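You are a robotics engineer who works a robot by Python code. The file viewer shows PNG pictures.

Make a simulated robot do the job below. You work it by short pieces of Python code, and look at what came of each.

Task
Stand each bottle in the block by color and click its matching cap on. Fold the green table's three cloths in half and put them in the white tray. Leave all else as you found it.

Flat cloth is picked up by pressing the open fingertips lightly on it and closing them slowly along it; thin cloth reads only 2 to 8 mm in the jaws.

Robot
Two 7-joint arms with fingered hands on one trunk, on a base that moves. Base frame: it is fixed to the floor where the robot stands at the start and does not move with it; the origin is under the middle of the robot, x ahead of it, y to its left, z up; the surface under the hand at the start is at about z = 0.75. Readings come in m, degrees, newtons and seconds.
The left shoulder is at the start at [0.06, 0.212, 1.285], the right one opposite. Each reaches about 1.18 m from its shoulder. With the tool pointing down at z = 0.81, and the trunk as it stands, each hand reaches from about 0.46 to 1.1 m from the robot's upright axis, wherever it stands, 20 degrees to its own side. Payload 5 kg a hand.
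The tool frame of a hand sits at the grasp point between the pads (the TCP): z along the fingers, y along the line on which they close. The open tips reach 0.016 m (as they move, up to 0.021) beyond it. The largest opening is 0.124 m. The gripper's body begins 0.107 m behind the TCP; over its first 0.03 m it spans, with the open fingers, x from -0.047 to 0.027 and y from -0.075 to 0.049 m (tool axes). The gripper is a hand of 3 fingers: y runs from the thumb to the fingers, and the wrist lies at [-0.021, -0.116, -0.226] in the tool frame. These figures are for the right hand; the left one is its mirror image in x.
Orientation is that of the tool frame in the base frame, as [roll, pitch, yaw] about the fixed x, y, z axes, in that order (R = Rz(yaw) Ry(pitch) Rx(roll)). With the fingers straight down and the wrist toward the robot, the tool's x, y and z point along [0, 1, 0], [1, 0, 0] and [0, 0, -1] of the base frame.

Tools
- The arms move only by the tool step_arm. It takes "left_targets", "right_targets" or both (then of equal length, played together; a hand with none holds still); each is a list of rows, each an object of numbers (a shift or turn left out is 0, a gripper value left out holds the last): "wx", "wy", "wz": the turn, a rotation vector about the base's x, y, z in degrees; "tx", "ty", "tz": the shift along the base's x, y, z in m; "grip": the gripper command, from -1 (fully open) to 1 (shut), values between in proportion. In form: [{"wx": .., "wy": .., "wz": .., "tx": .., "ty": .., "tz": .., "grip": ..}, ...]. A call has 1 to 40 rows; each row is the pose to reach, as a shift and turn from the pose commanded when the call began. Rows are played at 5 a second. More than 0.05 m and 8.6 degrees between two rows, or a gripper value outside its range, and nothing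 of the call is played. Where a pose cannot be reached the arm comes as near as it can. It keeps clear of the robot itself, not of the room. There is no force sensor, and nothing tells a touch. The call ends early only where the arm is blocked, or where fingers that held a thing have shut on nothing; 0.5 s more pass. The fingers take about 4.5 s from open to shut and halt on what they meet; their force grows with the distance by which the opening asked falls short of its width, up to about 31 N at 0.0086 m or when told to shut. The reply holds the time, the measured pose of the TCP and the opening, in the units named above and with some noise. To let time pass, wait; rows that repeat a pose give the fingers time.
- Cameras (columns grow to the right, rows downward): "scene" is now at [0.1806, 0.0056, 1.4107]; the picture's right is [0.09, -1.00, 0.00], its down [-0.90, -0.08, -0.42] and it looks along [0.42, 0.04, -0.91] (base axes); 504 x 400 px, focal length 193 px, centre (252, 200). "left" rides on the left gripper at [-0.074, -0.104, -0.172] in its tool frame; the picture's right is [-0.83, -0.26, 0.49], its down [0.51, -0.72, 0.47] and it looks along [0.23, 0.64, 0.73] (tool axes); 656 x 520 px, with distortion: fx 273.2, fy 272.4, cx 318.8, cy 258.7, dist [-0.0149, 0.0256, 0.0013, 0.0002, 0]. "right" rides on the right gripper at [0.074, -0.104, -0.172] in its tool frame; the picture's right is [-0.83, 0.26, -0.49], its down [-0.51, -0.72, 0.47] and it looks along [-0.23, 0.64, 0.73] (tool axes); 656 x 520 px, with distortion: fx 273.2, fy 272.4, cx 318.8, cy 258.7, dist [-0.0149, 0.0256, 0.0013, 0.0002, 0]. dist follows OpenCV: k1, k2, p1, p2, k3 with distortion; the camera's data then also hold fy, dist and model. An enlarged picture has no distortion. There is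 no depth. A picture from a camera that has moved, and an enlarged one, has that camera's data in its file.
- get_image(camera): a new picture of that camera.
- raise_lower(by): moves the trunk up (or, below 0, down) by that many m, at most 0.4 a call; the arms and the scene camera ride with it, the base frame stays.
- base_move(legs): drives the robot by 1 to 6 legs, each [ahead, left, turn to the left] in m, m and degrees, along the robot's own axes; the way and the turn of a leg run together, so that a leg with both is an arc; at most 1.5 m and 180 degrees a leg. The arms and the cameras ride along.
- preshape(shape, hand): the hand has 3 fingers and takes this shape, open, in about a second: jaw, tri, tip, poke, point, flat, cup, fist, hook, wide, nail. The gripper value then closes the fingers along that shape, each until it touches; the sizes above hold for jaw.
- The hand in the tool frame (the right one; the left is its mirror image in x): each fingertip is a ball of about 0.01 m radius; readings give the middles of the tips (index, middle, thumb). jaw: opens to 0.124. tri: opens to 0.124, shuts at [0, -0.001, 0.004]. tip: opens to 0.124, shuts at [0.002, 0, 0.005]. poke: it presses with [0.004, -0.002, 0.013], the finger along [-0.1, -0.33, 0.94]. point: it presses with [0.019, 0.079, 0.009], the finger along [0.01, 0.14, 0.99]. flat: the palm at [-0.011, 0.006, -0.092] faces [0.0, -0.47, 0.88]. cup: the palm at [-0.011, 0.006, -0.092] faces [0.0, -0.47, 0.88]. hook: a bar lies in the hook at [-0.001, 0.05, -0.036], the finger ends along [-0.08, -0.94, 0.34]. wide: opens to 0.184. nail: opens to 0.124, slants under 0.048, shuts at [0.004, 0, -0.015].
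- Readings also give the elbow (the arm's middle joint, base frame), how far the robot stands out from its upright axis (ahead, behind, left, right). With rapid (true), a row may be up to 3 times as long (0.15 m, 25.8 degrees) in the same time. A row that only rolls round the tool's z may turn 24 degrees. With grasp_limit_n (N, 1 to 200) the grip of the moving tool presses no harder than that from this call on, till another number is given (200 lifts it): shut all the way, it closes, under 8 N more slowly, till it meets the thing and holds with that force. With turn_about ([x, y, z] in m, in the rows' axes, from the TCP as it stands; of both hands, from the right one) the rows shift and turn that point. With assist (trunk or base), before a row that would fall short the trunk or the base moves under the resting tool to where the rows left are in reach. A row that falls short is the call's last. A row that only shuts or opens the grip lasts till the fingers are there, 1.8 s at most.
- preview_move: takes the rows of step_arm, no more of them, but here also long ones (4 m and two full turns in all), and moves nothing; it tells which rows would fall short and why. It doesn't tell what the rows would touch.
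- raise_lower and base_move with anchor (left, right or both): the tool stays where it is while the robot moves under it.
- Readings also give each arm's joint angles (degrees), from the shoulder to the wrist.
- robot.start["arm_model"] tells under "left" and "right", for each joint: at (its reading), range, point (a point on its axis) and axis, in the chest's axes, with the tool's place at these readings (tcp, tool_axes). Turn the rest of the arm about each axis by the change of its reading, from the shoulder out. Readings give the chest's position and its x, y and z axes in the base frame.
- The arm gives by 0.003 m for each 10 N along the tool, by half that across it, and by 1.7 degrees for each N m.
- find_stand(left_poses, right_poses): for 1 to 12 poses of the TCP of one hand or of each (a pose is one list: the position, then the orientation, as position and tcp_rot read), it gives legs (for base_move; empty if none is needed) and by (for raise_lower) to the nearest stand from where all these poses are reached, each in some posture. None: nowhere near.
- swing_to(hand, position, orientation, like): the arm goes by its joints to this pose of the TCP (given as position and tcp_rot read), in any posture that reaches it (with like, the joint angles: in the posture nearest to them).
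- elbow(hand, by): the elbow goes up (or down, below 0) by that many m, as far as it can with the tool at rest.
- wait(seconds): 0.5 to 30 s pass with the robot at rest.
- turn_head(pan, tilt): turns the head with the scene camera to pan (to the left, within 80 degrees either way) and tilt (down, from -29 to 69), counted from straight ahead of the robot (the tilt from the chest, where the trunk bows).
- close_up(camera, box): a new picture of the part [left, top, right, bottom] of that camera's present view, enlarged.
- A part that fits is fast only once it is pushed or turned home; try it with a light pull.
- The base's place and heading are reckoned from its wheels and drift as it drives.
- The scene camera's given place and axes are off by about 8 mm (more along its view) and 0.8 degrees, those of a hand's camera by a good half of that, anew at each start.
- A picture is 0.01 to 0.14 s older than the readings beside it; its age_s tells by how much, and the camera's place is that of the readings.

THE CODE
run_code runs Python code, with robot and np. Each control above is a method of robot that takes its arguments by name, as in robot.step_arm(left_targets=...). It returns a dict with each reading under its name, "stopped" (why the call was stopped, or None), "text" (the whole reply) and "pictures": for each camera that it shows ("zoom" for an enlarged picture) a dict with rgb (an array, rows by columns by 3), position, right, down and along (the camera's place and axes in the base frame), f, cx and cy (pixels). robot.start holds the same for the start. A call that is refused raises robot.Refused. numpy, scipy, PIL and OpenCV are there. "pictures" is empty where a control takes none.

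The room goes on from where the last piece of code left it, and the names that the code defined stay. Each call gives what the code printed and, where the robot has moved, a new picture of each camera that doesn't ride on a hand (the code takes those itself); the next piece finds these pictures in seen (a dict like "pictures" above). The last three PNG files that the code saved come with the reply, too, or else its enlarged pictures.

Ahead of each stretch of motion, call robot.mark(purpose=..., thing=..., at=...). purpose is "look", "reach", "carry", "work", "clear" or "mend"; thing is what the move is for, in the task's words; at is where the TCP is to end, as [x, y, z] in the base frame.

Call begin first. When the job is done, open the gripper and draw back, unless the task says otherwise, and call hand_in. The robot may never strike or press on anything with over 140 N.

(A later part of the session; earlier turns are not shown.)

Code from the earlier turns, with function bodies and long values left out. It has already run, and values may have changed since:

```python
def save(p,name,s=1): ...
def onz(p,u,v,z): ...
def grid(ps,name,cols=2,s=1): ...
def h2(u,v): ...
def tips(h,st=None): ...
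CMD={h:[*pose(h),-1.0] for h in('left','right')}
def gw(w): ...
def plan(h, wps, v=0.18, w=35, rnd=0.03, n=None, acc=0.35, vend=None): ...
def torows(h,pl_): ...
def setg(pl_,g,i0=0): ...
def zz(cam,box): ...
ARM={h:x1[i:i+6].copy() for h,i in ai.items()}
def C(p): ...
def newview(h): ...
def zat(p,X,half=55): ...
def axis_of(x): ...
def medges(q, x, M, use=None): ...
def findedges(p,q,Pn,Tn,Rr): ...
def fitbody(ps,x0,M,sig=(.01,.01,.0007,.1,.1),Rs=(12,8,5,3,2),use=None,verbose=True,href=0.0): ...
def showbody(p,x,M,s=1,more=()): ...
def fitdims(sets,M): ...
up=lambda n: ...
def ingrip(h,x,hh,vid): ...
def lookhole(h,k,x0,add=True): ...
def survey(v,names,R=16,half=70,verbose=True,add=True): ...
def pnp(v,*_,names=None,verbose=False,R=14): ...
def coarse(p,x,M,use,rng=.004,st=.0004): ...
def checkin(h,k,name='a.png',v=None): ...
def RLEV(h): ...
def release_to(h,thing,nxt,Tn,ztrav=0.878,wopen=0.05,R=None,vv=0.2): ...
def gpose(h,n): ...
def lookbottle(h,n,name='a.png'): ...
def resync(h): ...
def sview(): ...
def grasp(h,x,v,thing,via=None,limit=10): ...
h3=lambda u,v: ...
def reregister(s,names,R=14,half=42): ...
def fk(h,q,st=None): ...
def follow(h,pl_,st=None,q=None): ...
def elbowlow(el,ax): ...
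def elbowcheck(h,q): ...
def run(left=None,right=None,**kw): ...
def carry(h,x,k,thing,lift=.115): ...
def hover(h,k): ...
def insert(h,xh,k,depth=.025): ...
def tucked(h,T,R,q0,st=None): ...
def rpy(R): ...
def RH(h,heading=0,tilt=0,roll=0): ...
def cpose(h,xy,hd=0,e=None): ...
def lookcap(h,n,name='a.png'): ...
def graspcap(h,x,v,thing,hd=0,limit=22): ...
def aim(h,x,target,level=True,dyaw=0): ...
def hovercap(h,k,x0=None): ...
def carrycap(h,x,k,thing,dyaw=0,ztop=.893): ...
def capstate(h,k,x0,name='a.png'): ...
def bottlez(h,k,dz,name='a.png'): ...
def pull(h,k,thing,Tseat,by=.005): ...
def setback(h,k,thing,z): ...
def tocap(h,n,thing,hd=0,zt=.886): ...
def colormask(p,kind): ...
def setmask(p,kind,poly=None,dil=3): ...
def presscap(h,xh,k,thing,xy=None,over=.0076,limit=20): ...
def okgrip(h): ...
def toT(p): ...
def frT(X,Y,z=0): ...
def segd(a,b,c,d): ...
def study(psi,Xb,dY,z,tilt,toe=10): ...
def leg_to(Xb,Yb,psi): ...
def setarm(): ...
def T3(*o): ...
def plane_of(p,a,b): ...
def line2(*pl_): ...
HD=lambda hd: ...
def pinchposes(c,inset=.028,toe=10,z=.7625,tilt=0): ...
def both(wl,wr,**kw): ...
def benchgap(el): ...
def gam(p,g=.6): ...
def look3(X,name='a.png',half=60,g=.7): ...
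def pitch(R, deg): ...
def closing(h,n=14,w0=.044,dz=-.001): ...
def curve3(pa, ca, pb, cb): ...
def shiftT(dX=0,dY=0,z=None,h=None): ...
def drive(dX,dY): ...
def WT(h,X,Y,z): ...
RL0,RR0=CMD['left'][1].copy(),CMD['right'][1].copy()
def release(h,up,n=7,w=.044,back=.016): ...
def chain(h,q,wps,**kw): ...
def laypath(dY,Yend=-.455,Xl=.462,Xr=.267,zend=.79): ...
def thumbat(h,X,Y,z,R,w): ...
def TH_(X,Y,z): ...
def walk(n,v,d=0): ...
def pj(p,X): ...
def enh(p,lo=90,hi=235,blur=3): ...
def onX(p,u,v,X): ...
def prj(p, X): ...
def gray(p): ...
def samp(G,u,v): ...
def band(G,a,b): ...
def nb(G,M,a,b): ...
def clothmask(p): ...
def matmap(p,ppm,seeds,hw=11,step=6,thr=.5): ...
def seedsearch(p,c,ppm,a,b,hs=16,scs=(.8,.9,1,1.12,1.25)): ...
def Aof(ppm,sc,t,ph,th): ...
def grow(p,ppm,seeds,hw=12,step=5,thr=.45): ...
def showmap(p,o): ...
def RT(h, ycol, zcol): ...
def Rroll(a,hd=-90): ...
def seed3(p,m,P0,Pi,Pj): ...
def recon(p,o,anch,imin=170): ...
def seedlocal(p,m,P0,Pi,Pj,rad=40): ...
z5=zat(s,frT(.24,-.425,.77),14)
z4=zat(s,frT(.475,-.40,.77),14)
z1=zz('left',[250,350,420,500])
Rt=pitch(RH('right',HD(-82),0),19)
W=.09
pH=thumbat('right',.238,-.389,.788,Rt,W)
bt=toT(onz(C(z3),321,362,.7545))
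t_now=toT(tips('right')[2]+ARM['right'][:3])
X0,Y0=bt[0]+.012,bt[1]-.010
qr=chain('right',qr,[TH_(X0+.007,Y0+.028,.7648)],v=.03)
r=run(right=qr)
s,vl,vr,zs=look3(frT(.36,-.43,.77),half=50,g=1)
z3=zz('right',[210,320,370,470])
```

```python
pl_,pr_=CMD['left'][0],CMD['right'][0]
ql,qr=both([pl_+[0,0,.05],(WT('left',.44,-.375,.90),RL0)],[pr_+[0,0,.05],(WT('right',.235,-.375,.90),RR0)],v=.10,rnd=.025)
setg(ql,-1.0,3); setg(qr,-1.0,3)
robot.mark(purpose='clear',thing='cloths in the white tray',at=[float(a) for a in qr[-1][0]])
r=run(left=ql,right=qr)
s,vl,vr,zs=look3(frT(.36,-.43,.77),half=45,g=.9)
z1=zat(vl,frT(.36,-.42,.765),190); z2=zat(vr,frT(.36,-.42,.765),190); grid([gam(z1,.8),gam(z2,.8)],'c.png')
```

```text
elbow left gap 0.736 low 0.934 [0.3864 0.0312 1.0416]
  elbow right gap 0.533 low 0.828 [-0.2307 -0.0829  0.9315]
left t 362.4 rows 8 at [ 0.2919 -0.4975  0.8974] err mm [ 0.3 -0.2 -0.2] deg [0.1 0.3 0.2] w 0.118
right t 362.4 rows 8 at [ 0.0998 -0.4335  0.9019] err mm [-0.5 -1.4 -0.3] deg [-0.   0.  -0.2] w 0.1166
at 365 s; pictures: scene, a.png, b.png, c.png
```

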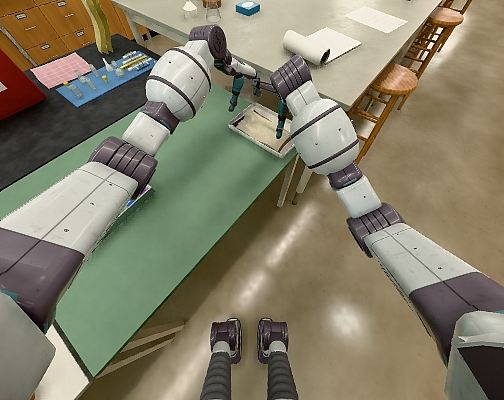

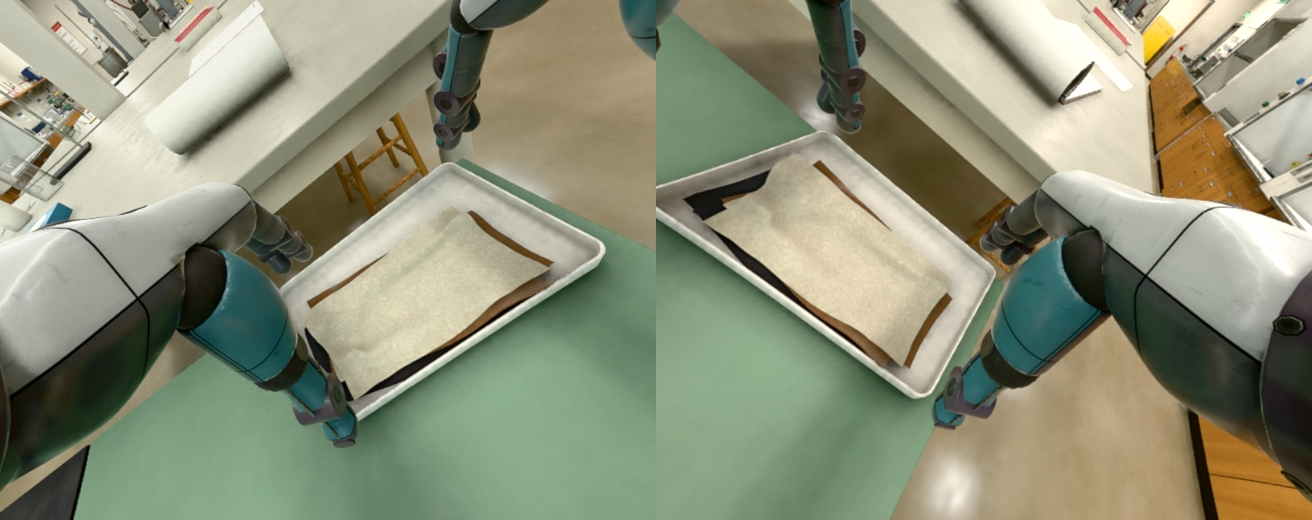

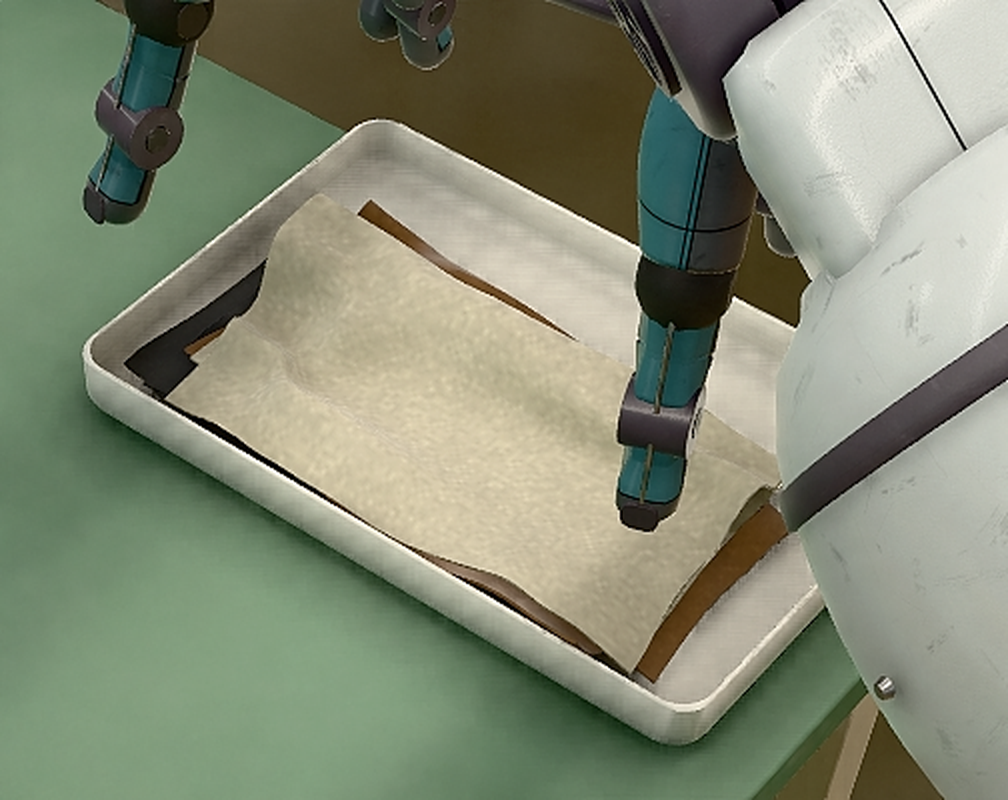

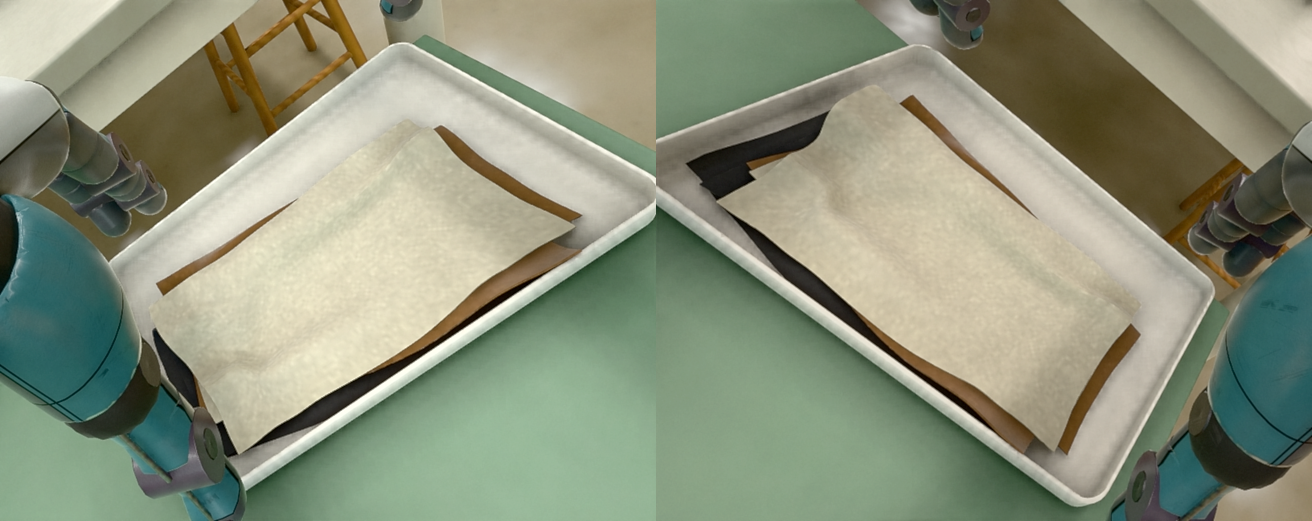

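```python
print('brown top near',T3((z1,582,216),(z2,411,454),(zs,*h2(655,683))))
print('brown bot near',T3((z1,581,250),(z2,371,452)))
print('cream top near',T3((z1,574,226),(z2,399,451),(zs,*h2(633,674))))
print('cream top far',T3((z1,239,454),(z2,60,200),(zs,*h2(166,400))))
print('cream bot far',T3((z2,92,172),(zs,*h2(190,357))),toT(onz(C(z2),92,172,.76)))
print('cream fold near',T3((z1,408,119),(z2,484,309)))
print('cream fold far',T3((z1,152,304),(z2,220,85),(zs,*h2(322,193))))
print('brown fold far',T3((z1,157,283),(z2,255,95),(zs,*h2(371,199))))
print('brown fold near',T3((z1,441,125),(z2,484,335)))
print('black far',toT(onz(C(z2),30,162,.753)),toT(onz(C(z2),46,185,.755)))
print('tray',[np.round(toT(onz(C(zs),*h2(u,v),.776)),3) for u,v in((86,352),(380,122),(684,708))],toT(onz(C(z1),403,43,.776)))
z5=zat(s,frT(.25,-.385,.77),13); z6=zat(s,frT(.475,-.39,.77),13); grid([gam(z5,.8),gam(z6,.8)],'a.png')
z7=zat(vr,frT(.26,-.36,.765),60); z8=zat(vr,frT(.48,-.38,.765),55); grid([gam(z7,.7),gam(z8,.7)],'b.png')
```

```text
brown top near (array([ 0.2304, -0.3578,  0.7511]), array([0.2, 0.4, 0.3]))
brown bot near (array([ 0.2551, -0.3382,  0.7711]), array([0.5, 0.5]))
cream top near (array([ 0.2388, -0.3545,  0.7532]), array([0.4, 0.4, 0. ]))
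cream top far (array([ 0.4844, -0.3525,  0.755 ]), array([0.9, 1.7, 1.1]))
cream bot far (array([ 0.4901, -0.375 ,  0.7591]), array([0.7, 0.7])) [ 0.4904 -0.3746  0.76  ]
cream fold near (array([ 0.2467, -0.4805,  0.7592]), array([1.3, 1.3]))
cream fold far (array([ 0.4816, -0.4568,  0.7979]), array([1.6, 1.3, 1.6]))
brown fold far (array([ 0.4757, -0.4819,  0.7825]), array([0.7, 1.3, 0.9]))
brown fold near (array([ 0.2344, -0.4625,  0.7552]), array([0.4, 0.4]))
black far [ 0.5164 -0.3599  0.753 ] [ 0.4982 -0.3544  0.755 ]
tray [array([ 0.511, -0.335,  0.776]), array([ 0.51 , -0.533,  0.776]), array([ 0.204, -0.334,  0.776])] [ 0.2065 -0.5322  0.776 ]
at 369 s; pictures: a.png, b.png
```

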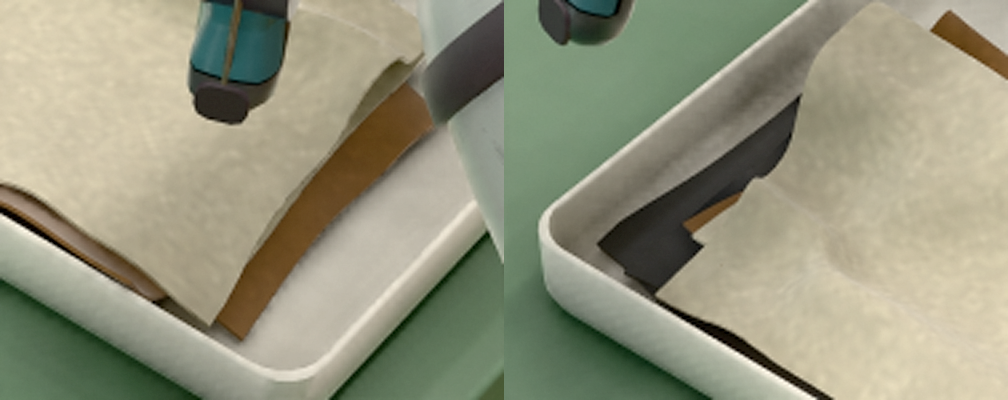

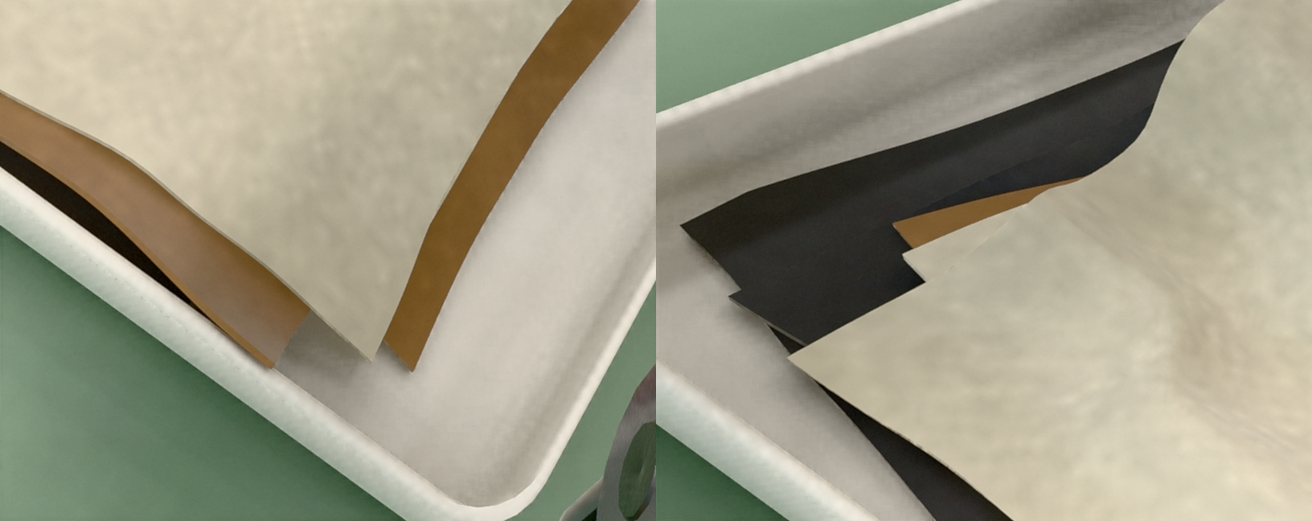

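```python
ql,qr=both([WT('left',.43,-.20,1.0)],[WT('right',.20,-.22,.98)],v=.16)
for h,q in(('left',ql),('right',qr)):
    g,lo,o=elbowcheck(h,q); print(h,g,lo,toT(o[1]))
tx=robot.preview_move(left_targets=torows('left',ql),right_targets=torows('right',qr))['text']; print(tx[:40]); assert tx.startswith('every row')
assert elbowcheck('left',ql)[1]>.89
robot.mark(purpose='clear',thing='white tray and bottle block',at=[float(a) for a in qr[-1][0]])
r=run(left=ql,right=qr)
s=sview(); save(gam(s,.85),'a.png',2)
zb=zat(s,frT(.53,.27,.80),55); save(gam(zb,.8),'b.png',2)
vl=newview('left'); vr=newview('right'); grid([zat(vl,frT(.36,-.43,.765),130),zat(vr,frT(.36,-.43,.765),130)],'c.png')
print(r['left_grip_width'],r['right_grip_width'])
```

```text
left 0.7570984654049933 0.9374133122462284 [0.4191 0.3025 1.0168]
right 0.5339835799851921 0.8413393526108877 [-0.1766 -0.1291  0.915 ]
every row is in reach
left fingertips at
  elbow left gap 0.757 low 0.937 [0.495  0.1487 1.0168]
  elbow right gap 0.534 low 0.841 [-0.2091 -0.0642  0.915 ]
left t 373.8 rows 9 at [ 0.3392 -0.329   0.998 ] err mm [-0.2 -0.4  0.4] deg [ 0.  -0.1  0.2] w 0.118
right t 373.8 rows 9 at [ 0.1177 -0.2744  0.9815] err mm [-0.3 -0.2 -0.7] deg [-0.  -0.1  0. ] w 0.1166
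0.118 0.1166
at 377 s; pictures: scene, a.png, b.png, c.png
```

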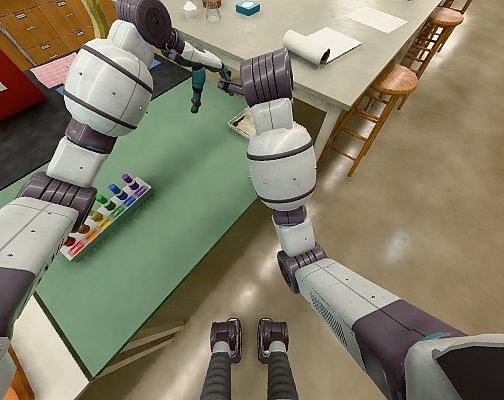

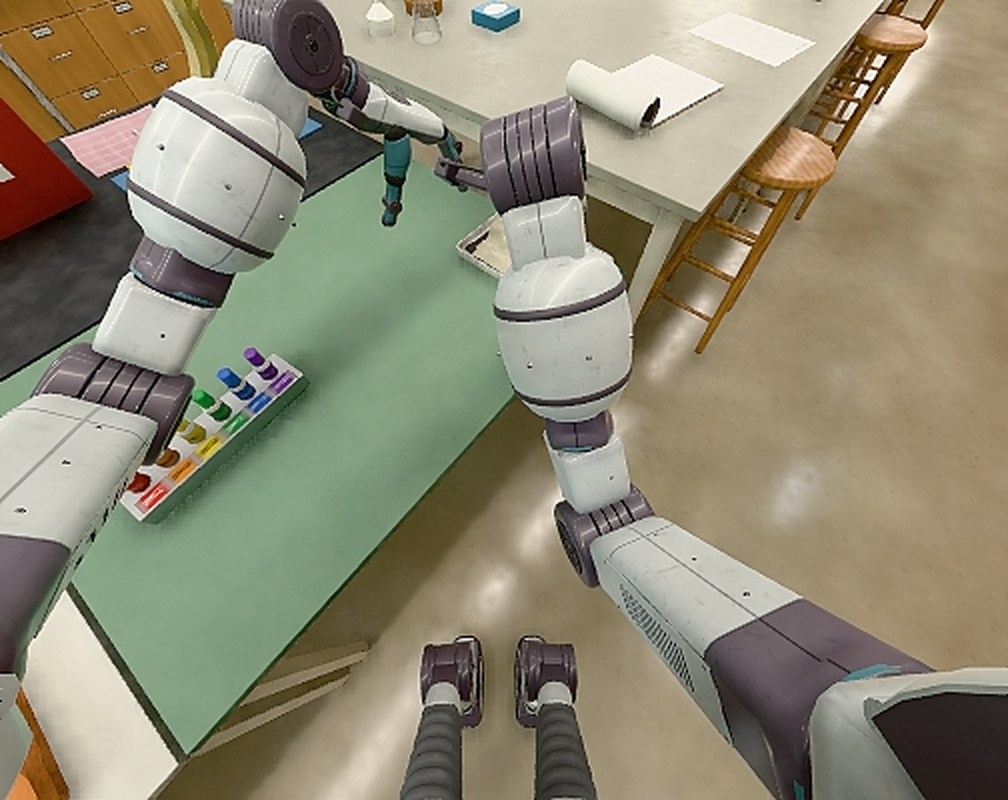

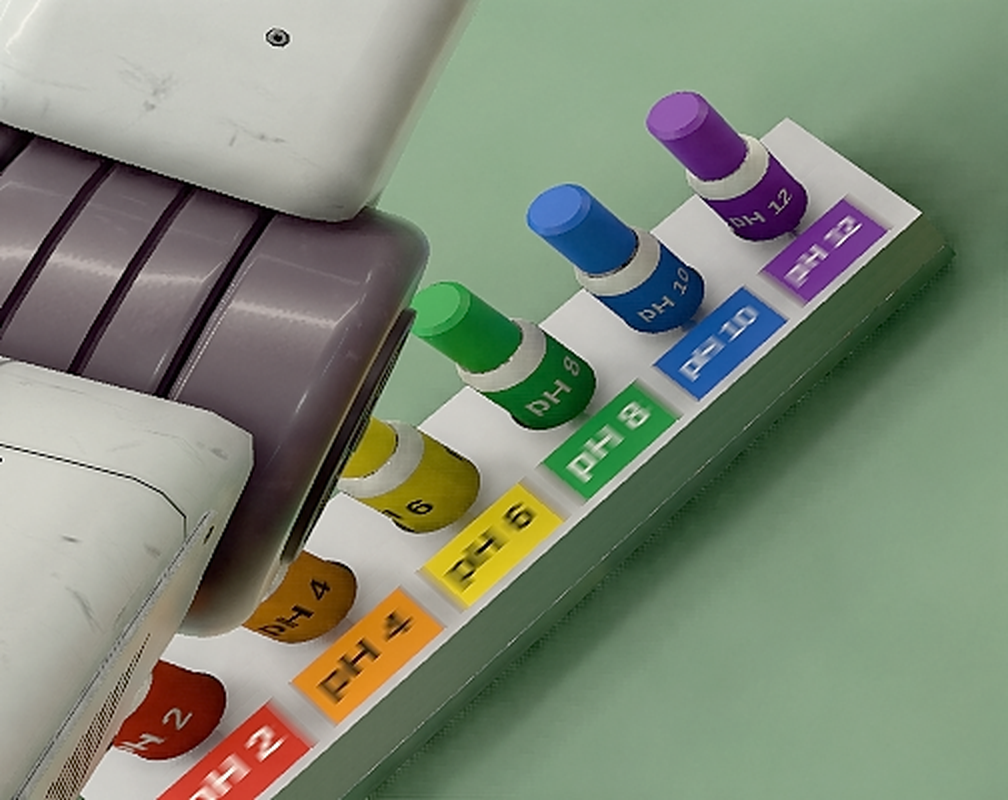

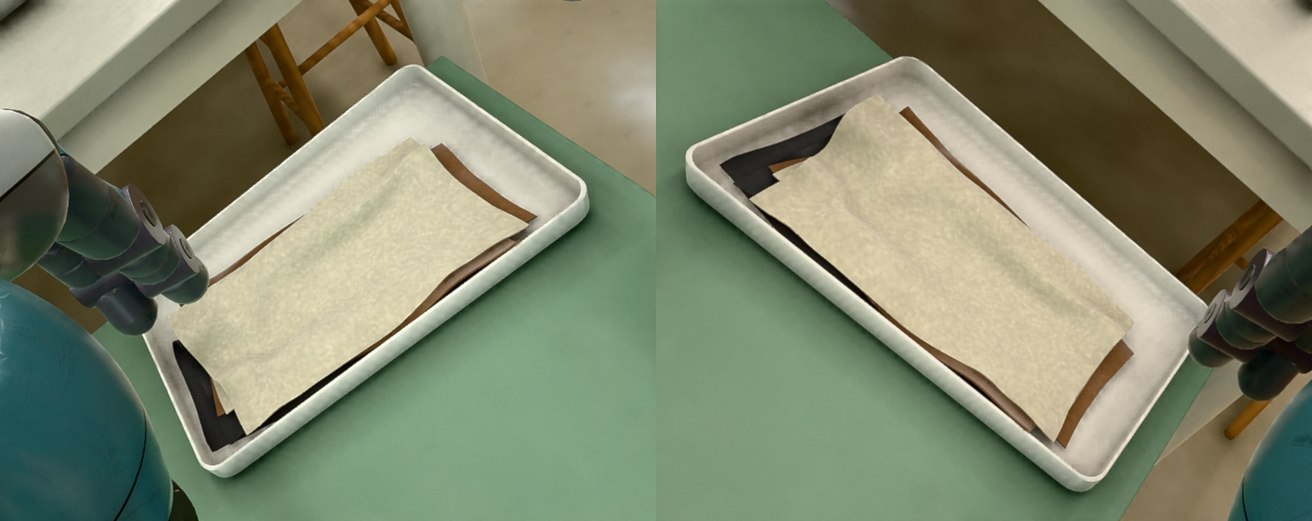

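Request:
hand_in()

```text
Handed in.
```

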